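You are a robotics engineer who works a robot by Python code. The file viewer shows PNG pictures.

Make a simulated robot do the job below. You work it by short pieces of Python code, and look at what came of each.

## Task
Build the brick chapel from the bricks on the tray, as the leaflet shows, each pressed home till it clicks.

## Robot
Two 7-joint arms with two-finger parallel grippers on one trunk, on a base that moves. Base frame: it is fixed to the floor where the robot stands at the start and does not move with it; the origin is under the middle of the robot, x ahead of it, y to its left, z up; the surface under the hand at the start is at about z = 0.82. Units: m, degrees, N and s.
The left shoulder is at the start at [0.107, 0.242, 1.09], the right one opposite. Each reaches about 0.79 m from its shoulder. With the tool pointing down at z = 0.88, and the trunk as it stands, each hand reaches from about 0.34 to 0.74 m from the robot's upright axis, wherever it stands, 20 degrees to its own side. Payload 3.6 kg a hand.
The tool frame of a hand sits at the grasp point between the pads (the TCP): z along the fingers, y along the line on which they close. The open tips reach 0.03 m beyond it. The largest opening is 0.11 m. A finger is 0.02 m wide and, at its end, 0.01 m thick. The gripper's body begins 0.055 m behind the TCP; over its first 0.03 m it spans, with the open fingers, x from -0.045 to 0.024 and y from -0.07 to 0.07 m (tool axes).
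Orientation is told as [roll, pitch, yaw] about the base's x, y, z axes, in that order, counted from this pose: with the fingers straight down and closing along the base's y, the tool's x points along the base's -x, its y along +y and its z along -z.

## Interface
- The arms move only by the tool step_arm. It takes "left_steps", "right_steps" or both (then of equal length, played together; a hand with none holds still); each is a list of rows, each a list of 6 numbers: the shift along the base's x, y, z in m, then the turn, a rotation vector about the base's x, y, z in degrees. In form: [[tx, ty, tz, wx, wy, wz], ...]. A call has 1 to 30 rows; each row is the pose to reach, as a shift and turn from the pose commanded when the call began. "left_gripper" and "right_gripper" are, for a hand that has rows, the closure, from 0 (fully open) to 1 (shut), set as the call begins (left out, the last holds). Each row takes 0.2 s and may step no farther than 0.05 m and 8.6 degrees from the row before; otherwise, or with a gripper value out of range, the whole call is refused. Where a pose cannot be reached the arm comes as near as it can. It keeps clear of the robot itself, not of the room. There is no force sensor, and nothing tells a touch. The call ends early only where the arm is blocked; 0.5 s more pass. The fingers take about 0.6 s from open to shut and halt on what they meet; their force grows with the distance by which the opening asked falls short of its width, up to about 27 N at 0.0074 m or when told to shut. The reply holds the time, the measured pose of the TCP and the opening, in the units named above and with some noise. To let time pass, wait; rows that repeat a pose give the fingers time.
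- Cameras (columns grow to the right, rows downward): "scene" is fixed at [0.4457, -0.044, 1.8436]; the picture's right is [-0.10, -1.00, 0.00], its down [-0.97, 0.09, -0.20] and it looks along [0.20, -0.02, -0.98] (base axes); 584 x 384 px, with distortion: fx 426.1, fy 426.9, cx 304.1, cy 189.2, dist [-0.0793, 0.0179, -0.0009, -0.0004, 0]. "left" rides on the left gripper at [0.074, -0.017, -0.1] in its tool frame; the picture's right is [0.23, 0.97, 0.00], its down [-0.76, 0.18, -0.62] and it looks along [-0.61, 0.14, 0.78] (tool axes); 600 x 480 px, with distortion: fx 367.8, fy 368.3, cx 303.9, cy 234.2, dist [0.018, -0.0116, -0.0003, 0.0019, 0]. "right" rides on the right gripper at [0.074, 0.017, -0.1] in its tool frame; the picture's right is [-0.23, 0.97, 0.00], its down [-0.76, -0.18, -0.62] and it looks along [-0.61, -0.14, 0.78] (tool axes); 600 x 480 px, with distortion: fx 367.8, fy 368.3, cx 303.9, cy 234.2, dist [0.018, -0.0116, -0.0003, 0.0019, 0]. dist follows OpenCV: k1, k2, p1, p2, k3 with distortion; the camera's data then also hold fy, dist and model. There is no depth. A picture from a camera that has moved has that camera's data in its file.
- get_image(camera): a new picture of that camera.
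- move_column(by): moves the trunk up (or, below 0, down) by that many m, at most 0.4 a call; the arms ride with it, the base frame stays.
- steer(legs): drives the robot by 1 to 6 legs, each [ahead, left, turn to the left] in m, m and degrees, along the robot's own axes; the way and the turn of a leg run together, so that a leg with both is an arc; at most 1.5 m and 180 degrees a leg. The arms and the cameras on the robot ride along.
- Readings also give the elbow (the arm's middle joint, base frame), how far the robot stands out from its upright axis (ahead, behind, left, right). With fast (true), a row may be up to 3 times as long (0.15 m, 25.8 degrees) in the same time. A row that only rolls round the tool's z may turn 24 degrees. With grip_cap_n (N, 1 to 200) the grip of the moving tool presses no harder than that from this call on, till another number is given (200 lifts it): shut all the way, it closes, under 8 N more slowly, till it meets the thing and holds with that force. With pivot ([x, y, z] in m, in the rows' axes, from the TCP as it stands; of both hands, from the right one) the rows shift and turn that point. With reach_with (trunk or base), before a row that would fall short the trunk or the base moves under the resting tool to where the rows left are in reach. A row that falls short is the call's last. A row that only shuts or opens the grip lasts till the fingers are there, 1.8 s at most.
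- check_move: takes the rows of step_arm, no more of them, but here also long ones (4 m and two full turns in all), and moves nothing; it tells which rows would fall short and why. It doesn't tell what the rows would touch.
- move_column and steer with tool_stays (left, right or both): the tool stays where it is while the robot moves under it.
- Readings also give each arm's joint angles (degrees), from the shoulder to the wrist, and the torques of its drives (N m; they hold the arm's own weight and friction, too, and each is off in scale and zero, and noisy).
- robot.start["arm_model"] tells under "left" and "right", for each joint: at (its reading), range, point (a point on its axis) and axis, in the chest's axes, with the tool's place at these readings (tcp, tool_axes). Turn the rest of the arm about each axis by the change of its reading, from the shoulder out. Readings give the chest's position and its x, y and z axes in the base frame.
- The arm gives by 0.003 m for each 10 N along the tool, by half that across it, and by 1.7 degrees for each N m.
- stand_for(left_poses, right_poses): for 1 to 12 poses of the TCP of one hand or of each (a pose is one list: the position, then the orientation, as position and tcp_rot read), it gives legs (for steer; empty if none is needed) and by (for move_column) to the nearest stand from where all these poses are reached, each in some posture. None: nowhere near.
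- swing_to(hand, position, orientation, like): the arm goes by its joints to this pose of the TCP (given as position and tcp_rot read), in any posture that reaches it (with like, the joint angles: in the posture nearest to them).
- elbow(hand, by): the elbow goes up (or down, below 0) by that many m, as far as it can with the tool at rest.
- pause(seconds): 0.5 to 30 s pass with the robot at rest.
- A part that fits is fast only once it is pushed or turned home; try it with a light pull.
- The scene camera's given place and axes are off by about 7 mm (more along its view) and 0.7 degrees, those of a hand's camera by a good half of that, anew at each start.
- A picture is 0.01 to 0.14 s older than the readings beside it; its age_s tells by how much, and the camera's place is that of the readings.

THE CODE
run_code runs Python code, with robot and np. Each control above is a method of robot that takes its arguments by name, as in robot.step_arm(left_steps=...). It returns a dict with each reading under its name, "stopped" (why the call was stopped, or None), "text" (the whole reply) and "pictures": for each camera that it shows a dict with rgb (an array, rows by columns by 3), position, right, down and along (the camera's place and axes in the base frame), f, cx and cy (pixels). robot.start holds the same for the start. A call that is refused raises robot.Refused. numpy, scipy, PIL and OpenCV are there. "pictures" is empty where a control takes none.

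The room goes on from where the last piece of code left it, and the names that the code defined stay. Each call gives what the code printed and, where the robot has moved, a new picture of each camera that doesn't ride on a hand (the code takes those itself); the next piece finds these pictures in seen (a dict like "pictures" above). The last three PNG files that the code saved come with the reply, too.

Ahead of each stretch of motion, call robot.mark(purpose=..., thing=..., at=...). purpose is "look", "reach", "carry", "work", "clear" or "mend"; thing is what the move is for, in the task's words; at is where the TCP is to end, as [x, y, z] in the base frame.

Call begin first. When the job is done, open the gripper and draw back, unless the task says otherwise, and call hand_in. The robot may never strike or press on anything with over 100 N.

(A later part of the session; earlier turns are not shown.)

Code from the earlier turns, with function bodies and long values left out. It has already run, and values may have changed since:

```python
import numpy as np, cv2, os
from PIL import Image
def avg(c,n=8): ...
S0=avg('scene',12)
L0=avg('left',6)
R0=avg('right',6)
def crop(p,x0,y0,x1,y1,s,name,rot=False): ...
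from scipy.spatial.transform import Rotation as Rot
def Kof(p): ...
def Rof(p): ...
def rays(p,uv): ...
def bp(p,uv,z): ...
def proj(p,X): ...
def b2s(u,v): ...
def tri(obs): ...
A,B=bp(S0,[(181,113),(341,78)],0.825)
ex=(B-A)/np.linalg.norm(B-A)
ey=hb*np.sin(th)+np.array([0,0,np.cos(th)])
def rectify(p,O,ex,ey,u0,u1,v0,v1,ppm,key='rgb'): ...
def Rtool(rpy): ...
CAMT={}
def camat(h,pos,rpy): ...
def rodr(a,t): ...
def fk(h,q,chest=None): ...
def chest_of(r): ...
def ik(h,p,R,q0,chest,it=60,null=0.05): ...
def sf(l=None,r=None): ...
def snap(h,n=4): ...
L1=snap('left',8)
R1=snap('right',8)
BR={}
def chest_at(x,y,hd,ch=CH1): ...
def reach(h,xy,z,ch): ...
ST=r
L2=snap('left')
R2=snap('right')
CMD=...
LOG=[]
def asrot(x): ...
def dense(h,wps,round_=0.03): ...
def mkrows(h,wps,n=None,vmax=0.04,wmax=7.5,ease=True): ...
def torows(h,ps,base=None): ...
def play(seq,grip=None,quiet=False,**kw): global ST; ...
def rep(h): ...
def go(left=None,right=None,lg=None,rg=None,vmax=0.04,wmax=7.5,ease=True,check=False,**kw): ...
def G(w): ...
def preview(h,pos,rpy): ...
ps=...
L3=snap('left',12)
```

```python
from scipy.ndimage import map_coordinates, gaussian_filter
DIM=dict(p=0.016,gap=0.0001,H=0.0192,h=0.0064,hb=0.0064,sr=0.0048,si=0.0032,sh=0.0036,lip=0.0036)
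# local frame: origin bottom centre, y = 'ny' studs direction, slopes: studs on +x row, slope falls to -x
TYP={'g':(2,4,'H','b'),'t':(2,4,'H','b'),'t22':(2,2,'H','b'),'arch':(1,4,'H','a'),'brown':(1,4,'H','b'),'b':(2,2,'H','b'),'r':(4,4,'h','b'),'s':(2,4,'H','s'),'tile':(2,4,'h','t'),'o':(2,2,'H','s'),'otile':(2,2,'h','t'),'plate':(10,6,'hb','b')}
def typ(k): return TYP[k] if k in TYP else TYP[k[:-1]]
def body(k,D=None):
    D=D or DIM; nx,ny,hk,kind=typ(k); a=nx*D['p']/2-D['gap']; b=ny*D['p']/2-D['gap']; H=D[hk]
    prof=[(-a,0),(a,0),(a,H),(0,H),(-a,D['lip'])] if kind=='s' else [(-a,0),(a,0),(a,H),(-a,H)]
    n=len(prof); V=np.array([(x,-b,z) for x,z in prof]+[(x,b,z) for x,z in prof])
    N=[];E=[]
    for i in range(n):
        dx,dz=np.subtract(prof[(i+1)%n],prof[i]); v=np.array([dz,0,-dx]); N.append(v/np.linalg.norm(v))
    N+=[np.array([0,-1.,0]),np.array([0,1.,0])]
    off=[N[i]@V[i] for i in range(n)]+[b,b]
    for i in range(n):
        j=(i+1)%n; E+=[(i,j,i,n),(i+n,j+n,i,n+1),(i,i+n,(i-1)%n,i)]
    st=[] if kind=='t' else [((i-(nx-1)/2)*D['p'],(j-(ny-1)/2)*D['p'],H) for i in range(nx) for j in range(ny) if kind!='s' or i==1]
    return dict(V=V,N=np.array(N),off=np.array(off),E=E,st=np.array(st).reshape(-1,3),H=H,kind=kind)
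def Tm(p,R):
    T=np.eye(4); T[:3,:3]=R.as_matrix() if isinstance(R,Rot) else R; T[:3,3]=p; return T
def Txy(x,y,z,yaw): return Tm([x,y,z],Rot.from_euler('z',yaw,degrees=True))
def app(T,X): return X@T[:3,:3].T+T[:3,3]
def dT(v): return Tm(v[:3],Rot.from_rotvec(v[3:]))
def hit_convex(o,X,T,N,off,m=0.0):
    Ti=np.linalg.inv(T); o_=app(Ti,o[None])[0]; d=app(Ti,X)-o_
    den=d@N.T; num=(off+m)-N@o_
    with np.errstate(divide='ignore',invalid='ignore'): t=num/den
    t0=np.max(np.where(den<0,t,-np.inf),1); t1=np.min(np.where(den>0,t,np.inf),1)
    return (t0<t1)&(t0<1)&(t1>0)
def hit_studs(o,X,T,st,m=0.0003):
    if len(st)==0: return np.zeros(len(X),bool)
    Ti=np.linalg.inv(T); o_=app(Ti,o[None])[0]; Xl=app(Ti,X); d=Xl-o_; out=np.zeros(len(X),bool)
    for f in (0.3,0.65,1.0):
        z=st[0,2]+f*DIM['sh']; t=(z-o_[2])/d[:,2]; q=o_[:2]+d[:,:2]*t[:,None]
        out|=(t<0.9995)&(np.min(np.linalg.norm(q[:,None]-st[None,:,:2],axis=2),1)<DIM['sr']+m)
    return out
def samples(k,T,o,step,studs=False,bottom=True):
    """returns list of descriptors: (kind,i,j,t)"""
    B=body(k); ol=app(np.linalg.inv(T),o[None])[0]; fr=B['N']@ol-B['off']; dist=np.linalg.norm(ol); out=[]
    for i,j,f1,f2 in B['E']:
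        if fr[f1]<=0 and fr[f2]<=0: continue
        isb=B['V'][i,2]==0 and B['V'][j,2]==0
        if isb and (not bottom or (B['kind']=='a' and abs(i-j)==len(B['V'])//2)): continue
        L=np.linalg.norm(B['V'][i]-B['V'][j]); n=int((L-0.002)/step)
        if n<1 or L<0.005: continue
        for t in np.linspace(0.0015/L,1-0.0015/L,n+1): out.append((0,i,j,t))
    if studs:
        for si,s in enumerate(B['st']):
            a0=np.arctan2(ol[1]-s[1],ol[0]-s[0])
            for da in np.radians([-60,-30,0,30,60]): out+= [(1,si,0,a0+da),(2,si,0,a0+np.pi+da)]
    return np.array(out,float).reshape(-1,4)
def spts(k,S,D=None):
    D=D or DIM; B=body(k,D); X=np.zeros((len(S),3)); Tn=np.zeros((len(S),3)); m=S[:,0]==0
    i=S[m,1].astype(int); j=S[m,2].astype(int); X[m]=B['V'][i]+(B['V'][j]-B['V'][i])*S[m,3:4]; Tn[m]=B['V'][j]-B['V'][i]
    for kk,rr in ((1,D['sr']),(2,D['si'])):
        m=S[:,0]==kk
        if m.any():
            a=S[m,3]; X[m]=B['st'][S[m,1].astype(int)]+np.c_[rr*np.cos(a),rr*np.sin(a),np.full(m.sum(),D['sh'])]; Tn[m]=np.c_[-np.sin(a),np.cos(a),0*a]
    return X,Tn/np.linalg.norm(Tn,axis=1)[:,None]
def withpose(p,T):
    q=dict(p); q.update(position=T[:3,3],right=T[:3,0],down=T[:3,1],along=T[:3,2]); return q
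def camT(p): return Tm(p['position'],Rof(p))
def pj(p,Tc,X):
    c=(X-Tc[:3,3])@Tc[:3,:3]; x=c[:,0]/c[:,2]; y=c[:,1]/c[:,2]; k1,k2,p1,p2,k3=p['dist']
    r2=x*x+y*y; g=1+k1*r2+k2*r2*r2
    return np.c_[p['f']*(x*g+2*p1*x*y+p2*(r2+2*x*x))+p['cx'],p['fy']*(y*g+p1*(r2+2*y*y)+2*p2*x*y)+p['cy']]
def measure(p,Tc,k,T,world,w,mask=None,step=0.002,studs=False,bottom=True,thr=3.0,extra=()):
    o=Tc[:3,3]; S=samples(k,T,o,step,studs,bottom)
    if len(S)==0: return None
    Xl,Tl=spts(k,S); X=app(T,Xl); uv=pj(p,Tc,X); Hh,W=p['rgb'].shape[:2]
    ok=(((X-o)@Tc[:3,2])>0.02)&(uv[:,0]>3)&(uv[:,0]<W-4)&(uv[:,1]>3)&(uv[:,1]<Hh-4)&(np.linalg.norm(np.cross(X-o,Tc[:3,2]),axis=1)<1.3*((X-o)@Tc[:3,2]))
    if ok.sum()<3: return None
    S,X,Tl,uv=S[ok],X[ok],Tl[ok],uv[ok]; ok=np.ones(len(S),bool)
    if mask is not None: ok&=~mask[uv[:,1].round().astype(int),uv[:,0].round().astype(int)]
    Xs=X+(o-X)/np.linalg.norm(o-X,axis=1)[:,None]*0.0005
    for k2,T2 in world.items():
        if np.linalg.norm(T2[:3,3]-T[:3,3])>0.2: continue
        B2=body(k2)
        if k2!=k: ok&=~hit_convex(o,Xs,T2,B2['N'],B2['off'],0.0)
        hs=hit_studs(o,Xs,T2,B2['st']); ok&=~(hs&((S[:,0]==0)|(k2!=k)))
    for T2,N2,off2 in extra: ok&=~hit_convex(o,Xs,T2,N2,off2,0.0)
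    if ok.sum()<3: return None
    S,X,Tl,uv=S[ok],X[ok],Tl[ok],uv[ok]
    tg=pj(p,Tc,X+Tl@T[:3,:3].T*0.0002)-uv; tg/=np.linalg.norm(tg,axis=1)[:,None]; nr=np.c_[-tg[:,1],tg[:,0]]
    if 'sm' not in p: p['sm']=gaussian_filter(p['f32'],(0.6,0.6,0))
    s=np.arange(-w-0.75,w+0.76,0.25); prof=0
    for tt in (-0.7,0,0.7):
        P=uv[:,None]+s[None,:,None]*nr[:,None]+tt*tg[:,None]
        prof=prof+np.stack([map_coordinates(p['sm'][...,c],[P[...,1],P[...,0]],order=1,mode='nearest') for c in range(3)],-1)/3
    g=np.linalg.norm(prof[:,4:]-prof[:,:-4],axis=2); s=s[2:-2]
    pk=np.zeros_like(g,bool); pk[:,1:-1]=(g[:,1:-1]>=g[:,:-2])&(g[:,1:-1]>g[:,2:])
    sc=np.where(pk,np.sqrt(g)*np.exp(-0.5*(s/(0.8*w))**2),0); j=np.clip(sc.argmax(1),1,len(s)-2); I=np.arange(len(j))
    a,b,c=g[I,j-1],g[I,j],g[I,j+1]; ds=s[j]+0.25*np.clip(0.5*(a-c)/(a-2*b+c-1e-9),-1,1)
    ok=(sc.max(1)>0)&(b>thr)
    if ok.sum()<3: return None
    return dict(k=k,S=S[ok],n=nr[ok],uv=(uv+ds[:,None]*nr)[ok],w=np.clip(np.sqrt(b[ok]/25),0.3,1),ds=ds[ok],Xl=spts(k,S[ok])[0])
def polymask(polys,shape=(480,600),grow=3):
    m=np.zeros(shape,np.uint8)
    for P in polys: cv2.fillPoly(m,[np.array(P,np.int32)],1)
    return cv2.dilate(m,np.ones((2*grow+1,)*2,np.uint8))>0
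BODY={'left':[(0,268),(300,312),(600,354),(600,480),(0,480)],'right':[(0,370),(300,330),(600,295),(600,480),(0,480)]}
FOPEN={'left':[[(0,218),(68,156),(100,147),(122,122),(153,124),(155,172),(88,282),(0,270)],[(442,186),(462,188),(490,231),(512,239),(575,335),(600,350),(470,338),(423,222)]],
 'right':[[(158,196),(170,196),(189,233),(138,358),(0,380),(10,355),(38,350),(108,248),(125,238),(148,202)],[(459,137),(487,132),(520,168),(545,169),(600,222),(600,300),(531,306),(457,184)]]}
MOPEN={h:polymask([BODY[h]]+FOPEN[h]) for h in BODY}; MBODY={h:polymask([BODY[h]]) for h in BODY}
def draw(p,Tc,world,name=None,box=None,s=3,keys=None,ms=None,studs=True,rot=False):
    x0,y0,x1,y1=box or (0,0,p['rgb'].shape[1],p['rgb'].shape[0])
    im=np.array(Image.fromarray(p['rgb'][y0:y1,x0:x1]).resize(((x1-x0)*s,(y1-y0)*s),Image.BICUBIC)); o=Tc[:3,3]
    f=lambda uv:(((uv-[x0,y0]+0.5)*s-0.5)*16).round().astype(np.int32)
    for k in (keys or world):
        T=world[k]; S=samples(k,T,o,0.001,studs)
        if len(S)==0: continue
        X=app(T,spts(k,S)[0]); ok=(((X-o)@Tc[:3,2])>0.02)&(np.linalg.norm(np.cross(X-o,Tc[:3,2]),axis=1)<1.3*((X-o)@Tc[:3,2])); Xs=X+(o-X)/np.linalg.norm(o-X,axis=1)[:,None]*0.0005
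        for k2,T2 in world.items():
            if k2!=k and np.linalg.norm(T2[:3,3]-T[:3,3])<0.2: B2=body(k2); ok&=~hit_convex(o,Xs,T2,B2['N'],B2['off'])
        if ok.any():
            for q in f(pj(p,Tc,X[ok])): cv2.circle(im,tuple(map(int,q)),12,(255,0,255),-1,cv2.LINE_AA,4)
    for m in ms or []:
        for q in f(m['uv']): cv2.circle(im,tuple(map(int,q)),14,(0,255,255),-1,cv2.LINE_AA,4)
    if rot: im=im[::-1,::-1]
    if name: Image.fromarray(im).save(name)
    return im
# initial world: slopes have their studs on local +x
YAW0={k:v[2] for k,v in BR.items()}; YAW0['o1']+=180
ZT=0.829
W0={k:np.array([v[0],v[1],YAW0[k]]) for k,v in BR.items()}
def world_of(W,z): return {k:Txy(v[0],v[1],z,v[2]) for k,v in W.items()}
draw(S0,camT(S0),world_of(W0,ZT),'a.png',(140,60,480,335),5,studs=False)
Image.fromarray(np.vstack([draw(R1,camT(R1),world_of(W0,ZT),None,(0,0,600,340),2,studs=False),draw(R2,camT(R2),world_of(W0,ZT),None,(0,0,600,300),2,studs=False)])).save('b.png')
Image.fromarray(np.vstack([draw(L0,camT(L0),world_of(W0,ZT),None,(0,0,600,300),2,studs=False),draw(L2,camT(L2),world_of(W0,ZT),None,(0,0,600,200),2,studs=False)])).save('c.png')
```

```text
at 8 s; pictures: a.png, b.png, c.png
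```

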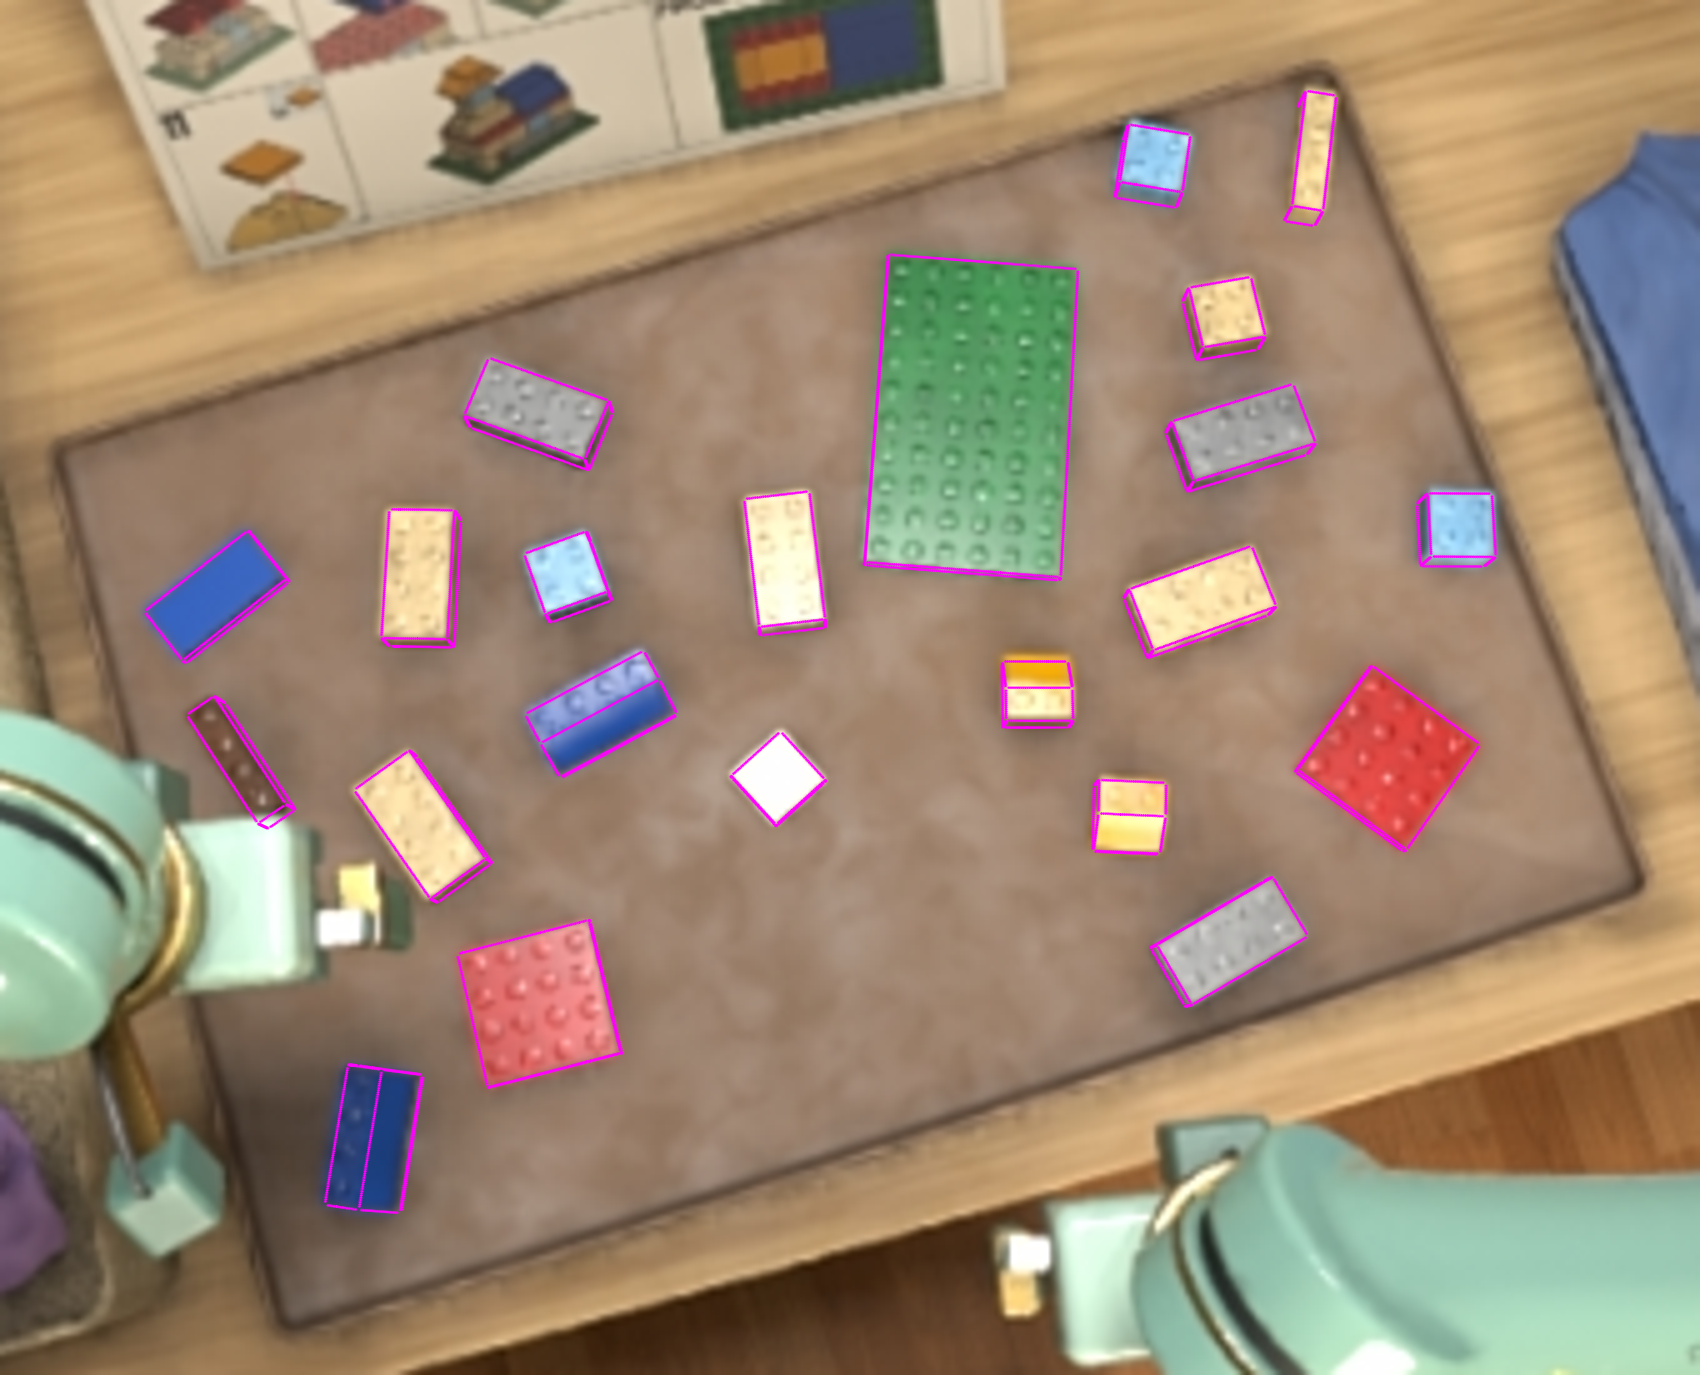

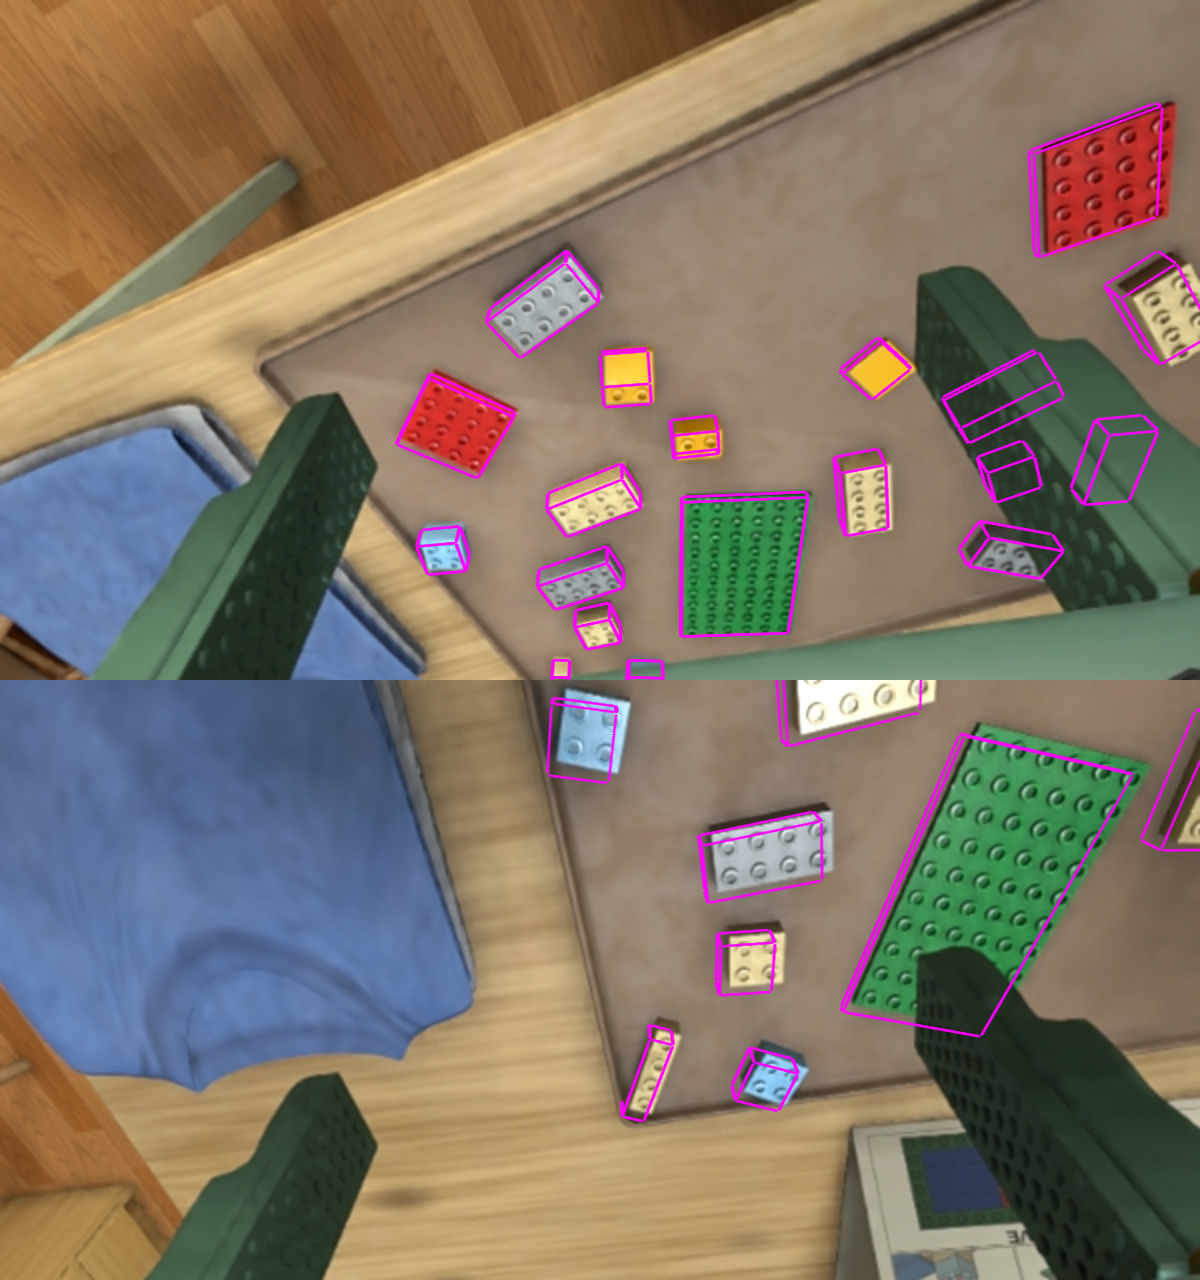

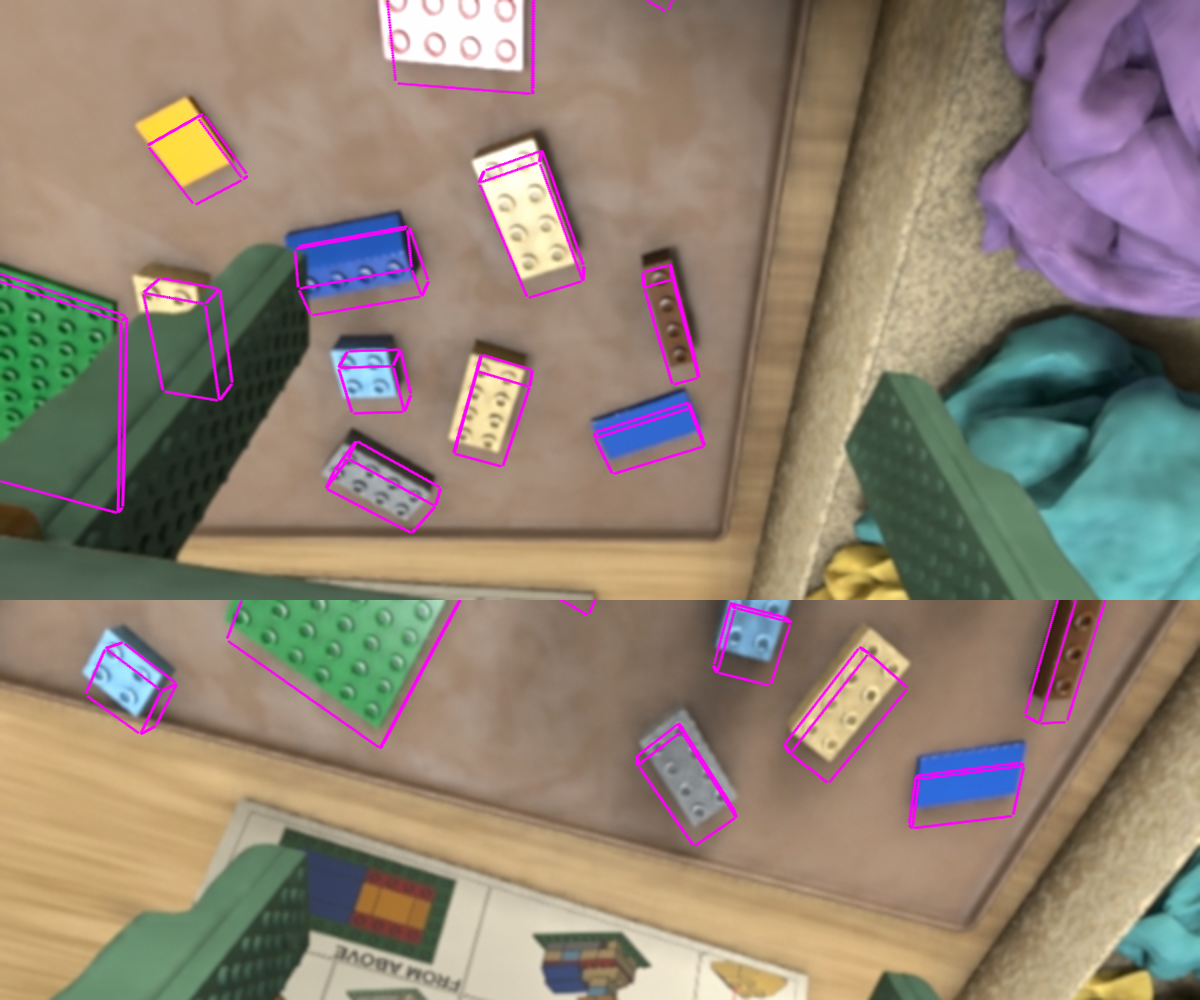

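```python
DK=['p','H','h','hb','sr','si','sh','lip']
PAR={};PRI={}
def addp(n,v,s,m=None): PAR[n]=np.array(v,float); PRI[n]=(np.array(v if m is None else m,float),np.array(s,float)*np.ones(len(v)))
rad=np.radians
addp('scene',np.zeros(6),[.007,.007,.015]+[rad(.7)]*3)
for h in('left','right'): addp(h,np.zeros(6),[.004]*3+[rad(.45)]*3)
addp('zt',[0.83],0.02); addp('dim',[DIM[k] for k in DK],[.0005,.002,.002,.003,.001,.001,.001,.002])
for k,v in W0.items(): addp(k,[v[0],v[1],rad(v[2])],[.05,.05,.5])
VIEWS={}
def addview(n,p,cam,mask,keys,sig=(.0006,.15)):
    VIEWS[n]=dict(p=p,cam=cam,mask=mask,keys=list(keys),T0=camT(p),ms=[])
    if cam!='scene':
        addp('v'+n,np.zeros(6),[sig[0]]*3+[rad(sig[1])]*3)
        VIEWS[n]['Ttool']=camT(p)@np.linalg.inv(TCN[cam])
def nomT(h):
    s=-1 if h=='left' else 1
    M=(CAMT['left'][1]*np.array([[1,1,1]])+CAMT['right'][1]*np.array([[-1,1,1],[1,-1,-1],[-1,1,1]]))/2
    if h=='right': M=M*np.array([[-1,1,1],[1,-1,-1],[-1,1,1]])
    u,_,vt=np.linalg.svd(M); return Tm([0.074,0.017*s,-0.1],u@vt)
TCN={h:nomT(h) for h in('left','right')}
def vcam(n,P=None):
    P=P or PAR; v=VIEWS[n]
    if v['cam']=='scene': return v['T0']@dT(P['scene'])
    return v['Ttool']@dT(P['v'+n])@TCN[v['cam']]@dT(P[v['cam']])
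def objT(k,P=None):
    P=P or PAR; v=P[k]; c,s=np.cos(v[2]),np.sin(v[2]); return np.array([[c,-s,0,v[0]],[s,c,0,v[1]],[0,0,1,P['zt'][0]],[0,0,0,1]])
def gn(blocks,free,iters=3,P=None,PR=None,huber=0.5,cov=False):
    P=PAR if P is None else P; PR=PRI if PR is None else PR
    idx={};n=0
    for f in free: idx[f]=slice(n,n+len(P[f])); n+=len(P[f])
    for it in range(iters):
        Hs=np.zeros((n,n));g=np.zeros(n);tot=[]
        for names,fn,w in blocks:
            r=fn(P); tot.append(r); ww=w**2/(1+(r/huber)**2); cols=[];J=[]
            for nm in names:
                if nm not in idx: continue
                for i in range(len(P[nm])):
                    P[nm][i]+=1e-6; J.append((fn(P)-r)/1e-6); P[nm][i]-=1e-6; cols.append(idx[nm].start+i)
            if not cols: continue
            J=np.array(J).T; Hs[np.ix_(cols,cols)]+=J.T@(J*ww[:,None]); g[cols]+=J.T@(ww*r)
        for f in free:
            m,s=PR[f]; i=np.arange(idx[f].start,idx[f].stop); Hs[i,i]+=1/s**2; g[i]+=(P[f]-m)/s**2
        d=-np.linalg.solve(Hs,g)
        for f in free: P[f]+=d[idx[f]]
    r=np.concatenate(tot)
    if cov: Cv=np.linalg.inv(Hs); return np.median(abs(r)),{f:np.sqrt(np.diag(Cv)[idx[f]]) for f in free}
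    return np.median(abs(r))
_c={}
def Xl_of(m,P):
    if 'dim' not in P: return m['Xl']
    key=P['dim'].tobytes()
    if m.get('key')!=key: D=dict(DIM); D.update(zip(DK,P['dim'])); m['Xc']=spts(m['k'],m['S'],D)[0]; m['key']=key
    return m['Xc']
def mkblock(n,m,wt=1.0):
    v=VIEWS[n]; names=[v['cam'],'v'+n,m['k'],'zt','dim']
    def fn(P): return np.sum((pj(v['p'],vcam(n,P),app(objT(m['k'],P),Xl_of(m,P)))-m['uv'])*m['n'],1)
    return names,fn,m['w']*wt*np.minimum(1,np.sqrt(40/len(m['w'])))
def remeasure(n,w,studs=False):
    v=VIEWS[n]; Wd={k:objT(k) for k in v['keys']}; Tc=vcam(n)
    v['ms']=[m for m in (measure(v['p'],Tc,k,Wd[k],Wd,w,v['mask'],step=0.003,studs=studs) for k in v['keys']) if m and len(m['w'])>=10]
def coarse(p,Tc,k,T,mask,R=14):
    S=samples(k,T,Tc[:3,3],0.002); Xl,Tl=spts(k,S); X=app(T,Xl); uv=pj(p,Tc,X); Hh,W=p['rgb'].shape[:2]
    ok=(((X-Tc[:3,3])@Tc[:3,2])>0.05)&(uv[:,0]>R)&(uv[:,0]<W-R-1)&(uv[:,1]>R)&(uv[:,1]<Hh-R-1)
    if ok.mean()<0.95 or (mask is not None and mask[uv[ok,1].astype(int),uv[ok,0].astype(int)].mean()>0.05): return None
    tg=pj(p,Tc,X+Tl@T[:3,:3].T*2e-4)-uv; tg/=np.linalg.norm(tg,axis=1)[:,None]; uv=uv[ok]; nr=np.c_[-tg[ok,1],tg[ok,0]]
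    if 'gx' not in p: p['gx']=gaussian_filter(p['f32'],(1,1,0),order=(0,1,0)); p['gy']=gaussian_filter(p['f32'],(1,1,0),order=(1,0,0))
    u=uv.round().astype(int); d=np.arange(-R,R+1); I=u[:,1,None,None]+d[None,:,None]; J=u[:,0,None,None]+d[None,None,:]
    sc=np.sqrt(np.linalg.norm(p['gx'][I,J]*nr[:,0,None,None,None]+p['gy'][I,J]*nr[:,1,None,None,None],axis=3)).mean(0)
    i,j=np.unravel_index(sc.argmax(),sc.shape); return np.array([d[j],d[i]],float)
ALL=list(W0)
addview('S0',S0,'scene',polymask([[(140,200),(180,220),(203,222),(224,232),(224,252),(190,262),(190,315),(140,315)]],(384,584),1),ALL)
for n,p,h in [('L0',L0,'left'),('R0',R0,'right'),('L1',L1,'left'),('R1',R1,'right'),('L2',L2,'left'),('R2',R2,'right')]: addview(n,p,h,MOPEN[h],ALL)
for w in (2,1.2):
    remeasure('S0',w); print(gn([mkblock('S0',m) for m in VIEWS['S0']['ms']],ALL))
blocks=[]
for n,v in VIEWS.items():
    if n=='S0': blocks+=[mkblock(n,m) for m in v['ms']]; continue
    for k in ALL:
        d=coarse(v['p'],vcam(n),k,objT(k),v['mask'])
        if d is None: continue
        c=np.array([[0,0,body(k)['H']/2]]); uv=pj(v['p'],vcam(n),app(objT(k),c))[0]+d; print(n,k,d,end='; ')
        blocks.append(([v['cam'],'v'+n,k,'zt'],(lambda P,n=n,k=k,c=c,uv=uv:pj(VIEWS[n]['p'],vcam(n,P),app(objT(k,P),c))[0]-uv),np.ones(2)))
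FREE=lambda:[k for k in PAR]
print(gn(blocks,[k for k in PAR if k!='dim'],iters=3,huber=6));print(gn(blocks,[k for k in PAR if k!='dim'],iters=3,huber=1.5))
for w in (2.5,1.5,1.2):
    for n in VIEWS: remeasure(n,w)
    e,sd=gn([mkblock(n,m,2) for n,v in VIEWS.items() for m in v['ms']],FREE(),iters=2,cov=True); DIM.update(zip(DK,PAR['dim'])); print(w,e)
def showp(names):
    for k in names:
        sc=np.array([1000]*3+[57.3]*3) if len(PAR[k])==6 else np.array([1000,1000,57.3]) if len(PAR[k])==3 else 1000
        print(k,(PAR[k]*sc).round(2),'+-',(sd[k]*sc).round(2) if k in sd else '')
showp(['scene','left','right','zt','dim','plate']+['v'+n for n in VIEWS if n!='S0'])
Wd={k:objT(k) for k in ALL}
draw(R2,vcam('R2'),Wd,'a.png',(250,0,600,240),5); draw(L0,vcam('L0'),Wd,'b.png',(40,0,380,270),5)
```

```text
0.1974605410856377
0.18483608200030197
L0 g1 [-3. -7.]; L0 t1 [-3. -8.]; L0 t4 [ -5. -11.]; L0 brown [ -2. -10.]; L0 b1 [-4. -8.]; L0 tile [-2. -9.]; L0 otile [ -6. -11.]; R0 g3 [ 1. -4.]; R0 t3 [ 0. -2.]; R0 b3 [ 0. -4.]; R0 r2 [ 0. -4.]; R0 o1 [ 1. -3.]; R0 o2 [ 1. -2.]; L1 g1 [-1. -8.]; L1 t1 [-2. -8.]; L1 t4 [-3. -9.]; L1 brown [ -1. -10.]; L1 b1 [-2. -8.]; L1 s1 [ -3. -10.]; L1 tile [-1. -9.]; L1 otile [ -4. -10.]; R1 g2 [ 1. -2.]; R1 g3 [ 2. -3.]; R1 t2 [ 2. -1.]; R1 t3 [ 1. -2.]; R1 t22 [ 1. -2.]; R1 b3 [ 1. -3.]; R1 r1 [ 4. -1.]; R1 r2 [ 1. -3.]; R1 o1 [ 2. -2.]; R1 o2 [ 2. -1.]; R1 plate [ 1. -2.]; L2 g1 [  0. -10.]; L2 t1 [  0. -12.]; L2 b2 [  0. -10.]; L2 tile [  1. -12.]; R2 g2 [ 5. -6.]; R2 t22 [ 5. -5.]; R2 arch [ 4. -5.]; R2 b2 [ 4. -4.]; 0.2021990357499458
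0.19722629928649968
2.5 0.21375789317148816
1.5 0.19767984478743128
1.2 0.19085380784820785
scene [ 5.21 -5.13  5.07 -0.72 -0.15  0.  ] +- [3.16 3.38 3.21 0.16 0.13 0.14]
left [ 3.22  3.93  0.91  0.05 -0.21  0.36] +- [2.27 2.49 2.62 0.12 0.13 0.14]
right [-0.76 -1.78  0.94  0.12 -0.36 -0.65] +- [2.75 2.76 2.76 0.1  0.13 0.14]
zt [829.28] +- [2.99]
dim [15.96 18.37  5.58  5.31  4.8   3.2   3.6   5.97] +- [0.04 0.11 0.13 0.17 1.   1.   1.   0.24]
plate [ 755.84 -150.27  -10.13] +- [2.43 2.4  0.16]
vL0 [ 0.13 -0.06  0.35 -0.05  0.09 -0.04] +- [0.48 0.45 0.43 0.09 0.1  0.09]
vR0 [-0.34  0.09  0.3   0.05 -0.03 -0.01] +- [0.43 0.45 0.43 0.09 0.1  0.09]
vL1 [-0.26  0.01 -0.03  0.04 -0.1   0.05] +- [0.49 0.46 0.44 0.09 0.1  0.09]
vR1 [ 0.33 -0.18  0.08  0.04  0.05 -0.01] +- [0.43 0.45 0.42 0.09 0.1  0.09]
vL2 [ 0.07  0.14 -0.36  0.02  0.03  0.04] +- [0.55 0.53 0.44 0.1  0.12 0.09]
vR2 [ 0.04  0.08 -0.34 -0.02  0.   -0.02] +- [0.54 0.53 0.48 0.1  0.11 0.09]
at 8 s; pictures: a.png, b.png
```

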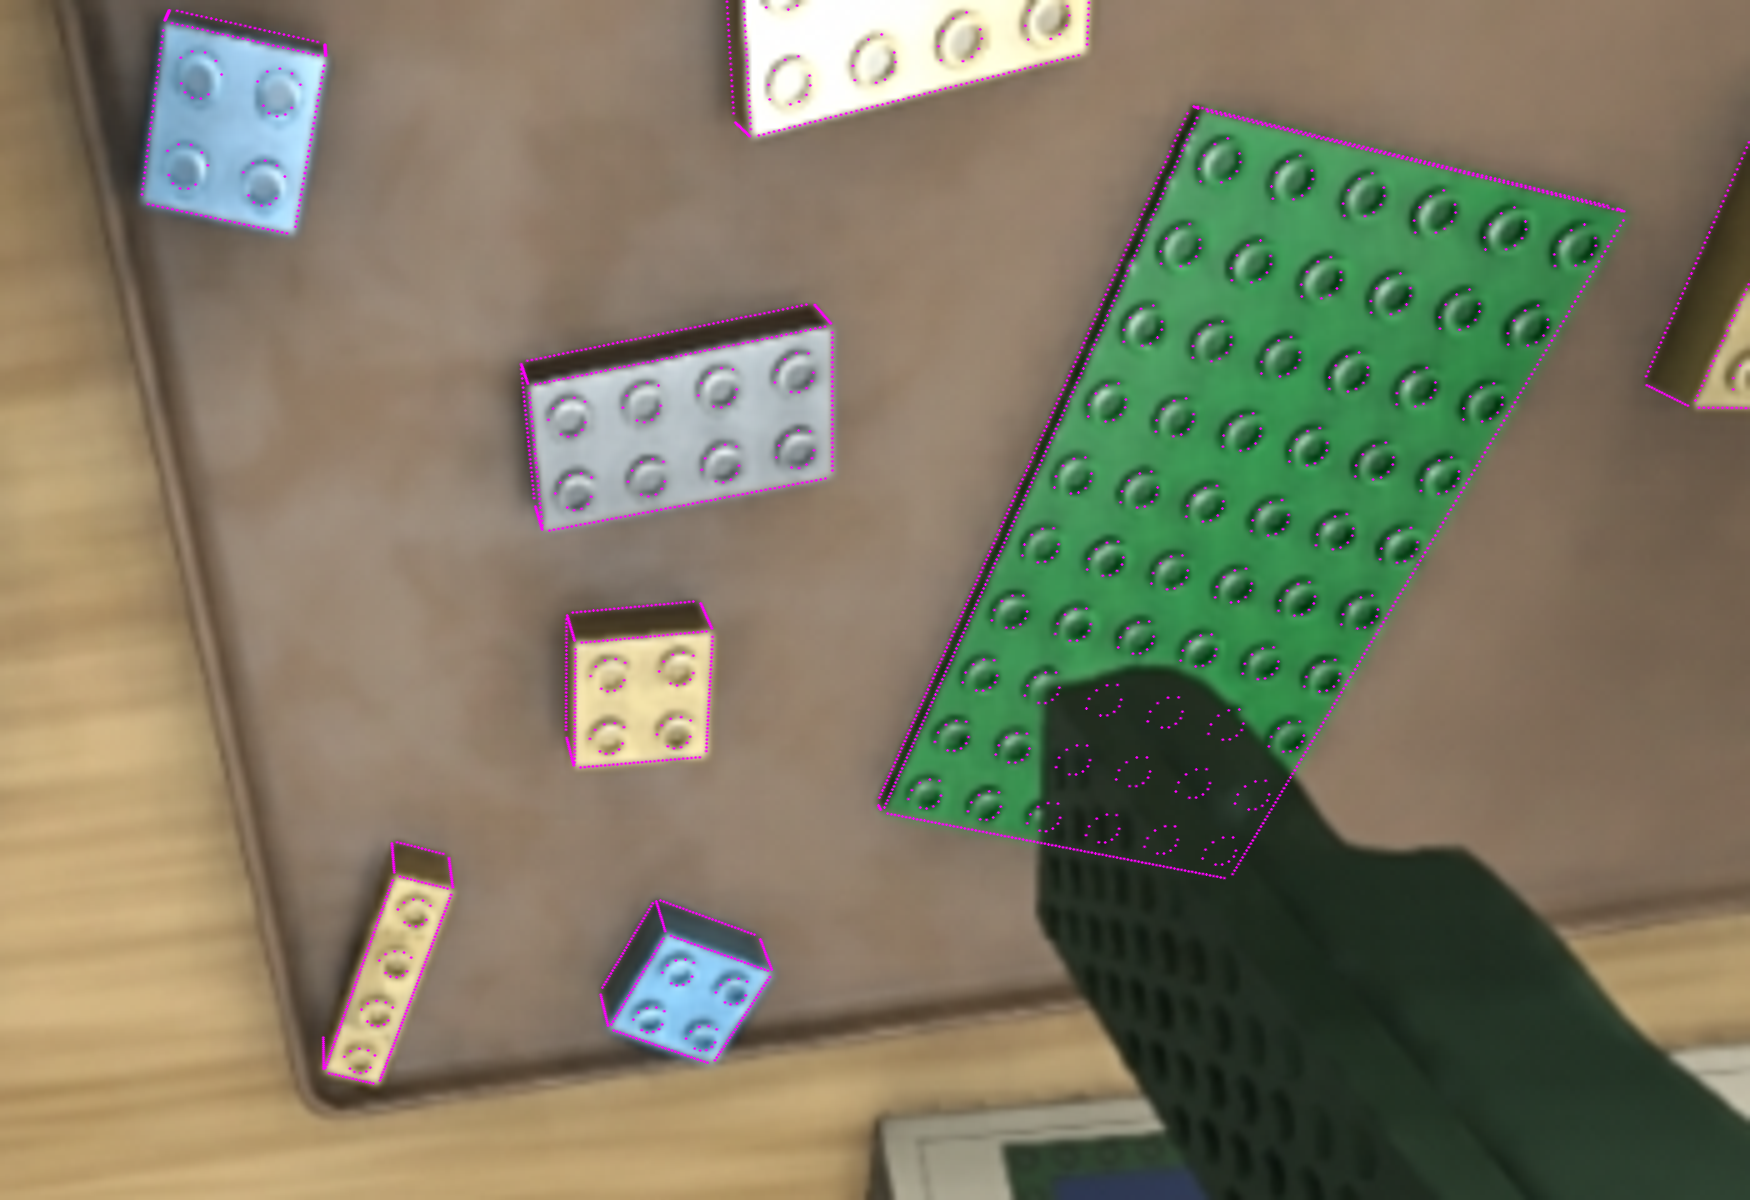

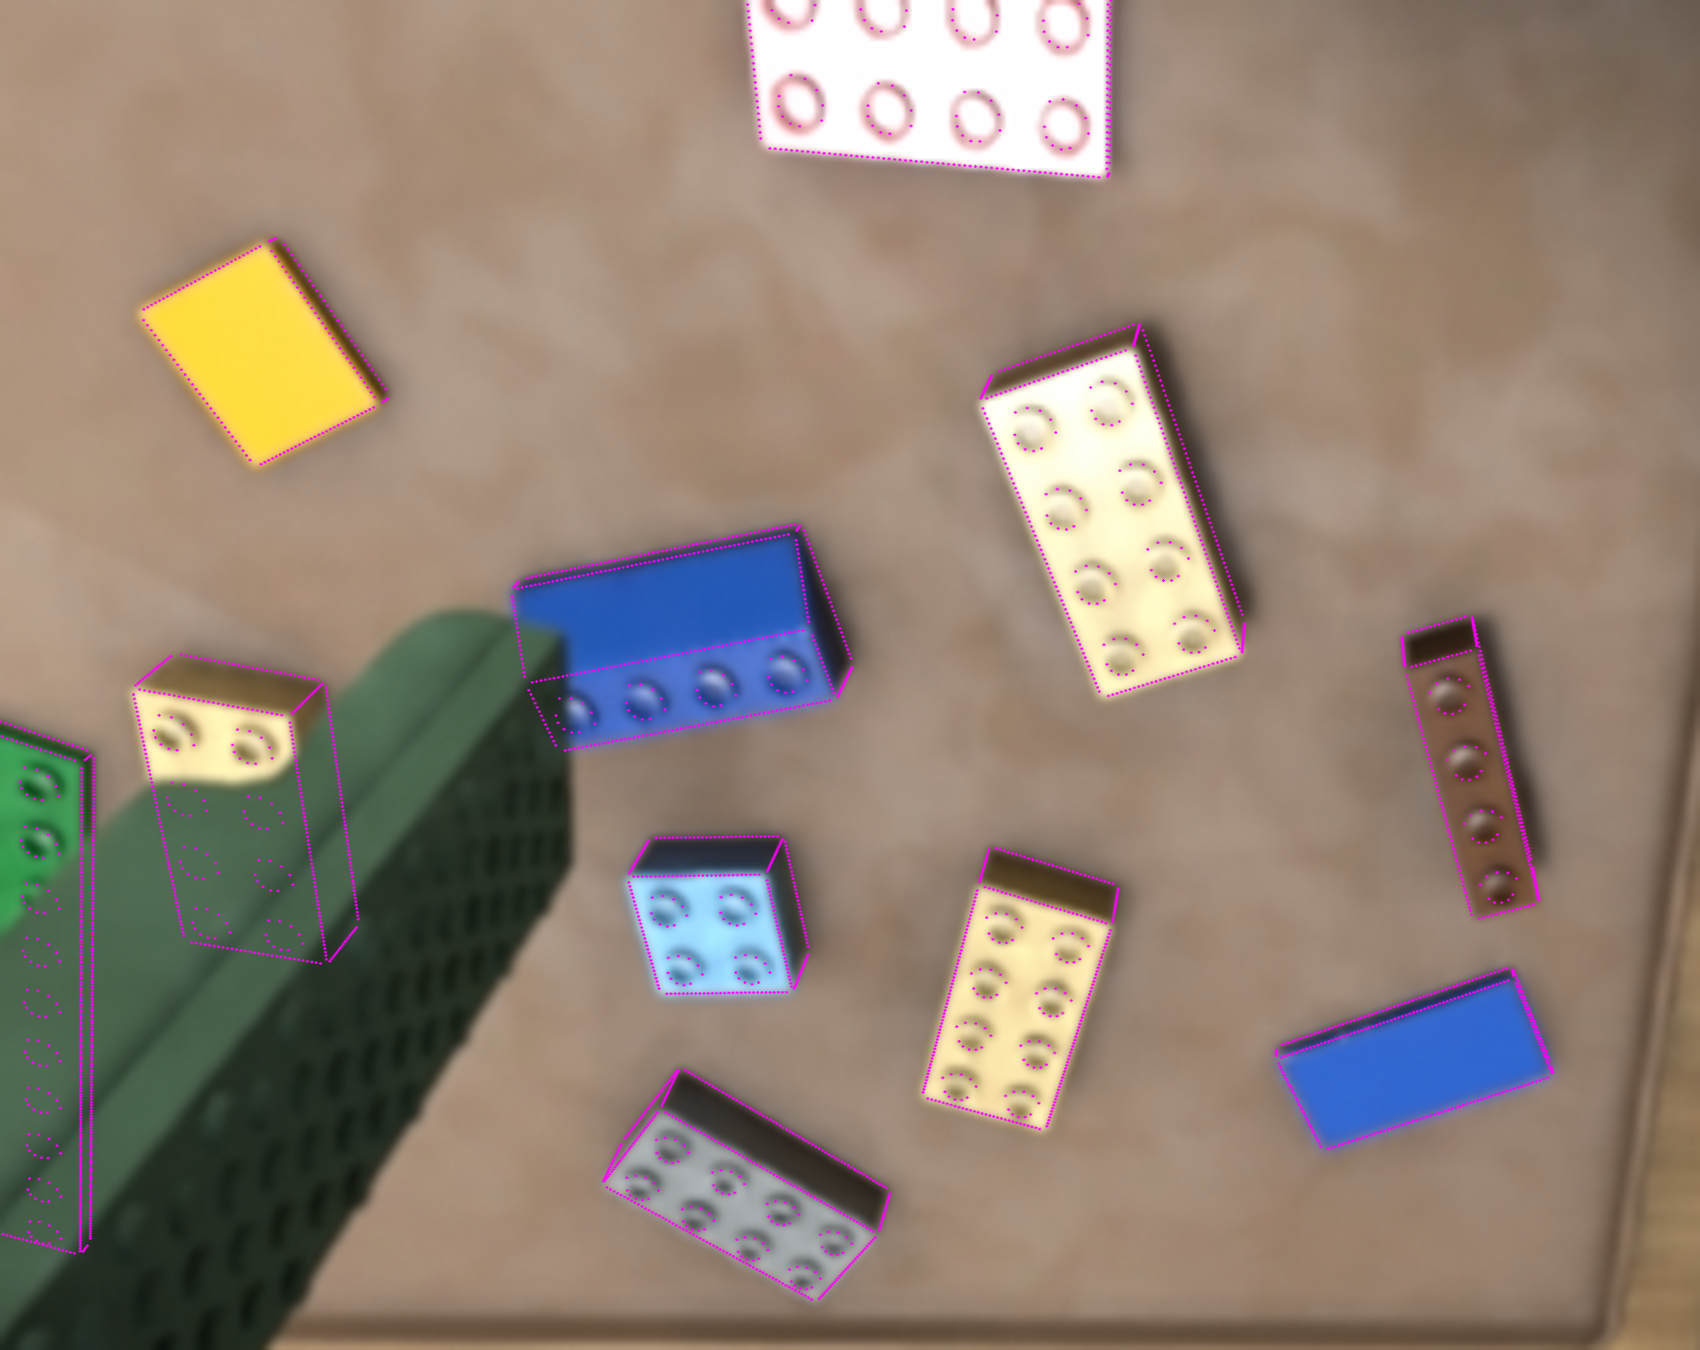

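```python
def mountT(h): return TCN[h]@dT(PAR[h])
tiles=[]
for h,p,cs in (('left',L1,[(145,145),(445,205)]),('right',R1,[(168,218),(475,158)])):
    Tc=mountT(h); row=[]
    for sy,c in zip((-1,1),cs):
        x0,y0=c[0]-40,c[1]-40; s=10
        im=np.array(Image.fromarray((255*(p['f32'][y0:y0+80,x0:x0+80]/255)**0.7).astype(np.uint8)).resize((80*s,80*s),Image.BICUBIC))
        X=np.array([[0.01,sy*0.055,0.0],[0.01,sy*0.055,0.03],[-0.01,sy*0.055,0.03],[-0.01,sy*0.055,0.0],[-0.01,sy*0.055,0.03],[0.01,sy*0.055,0.03],[0.01,sy*0.065,0.03],[0.01,sy*0.065,0.0]])
        uv=pj(p,Tc,X); print(h,sy,uv[1],uv[2],uv[6],(x0,y0))
        cv2.polylines(im,[((uv-[x0,y0]+.5)*s).astype(np.int32)],False,(255,0,255),1); row.append(im)
    tiles.append(np.hstack(row))
Image.fromarray(np.vstack(tiles)).save('a.png')
```

```text
left -1 [154.6167 117.6826] [155.9863 165.868 ] [126.0009 111.622 ] (105, 105)
left 1 [434.2567 176.1457] [414.2607 215.4451] [457.0767 180.8412] (405, 165)
right -1 [172.2802 190.2409] [192.2155 228.3245] [149.8543 194.7173] (128, 178)
right 1 [451.7656 133.8324] [450.6666 180.9957] [480.8727 127.9056] (435, 118)
at 8 s; pictures: a.png
```

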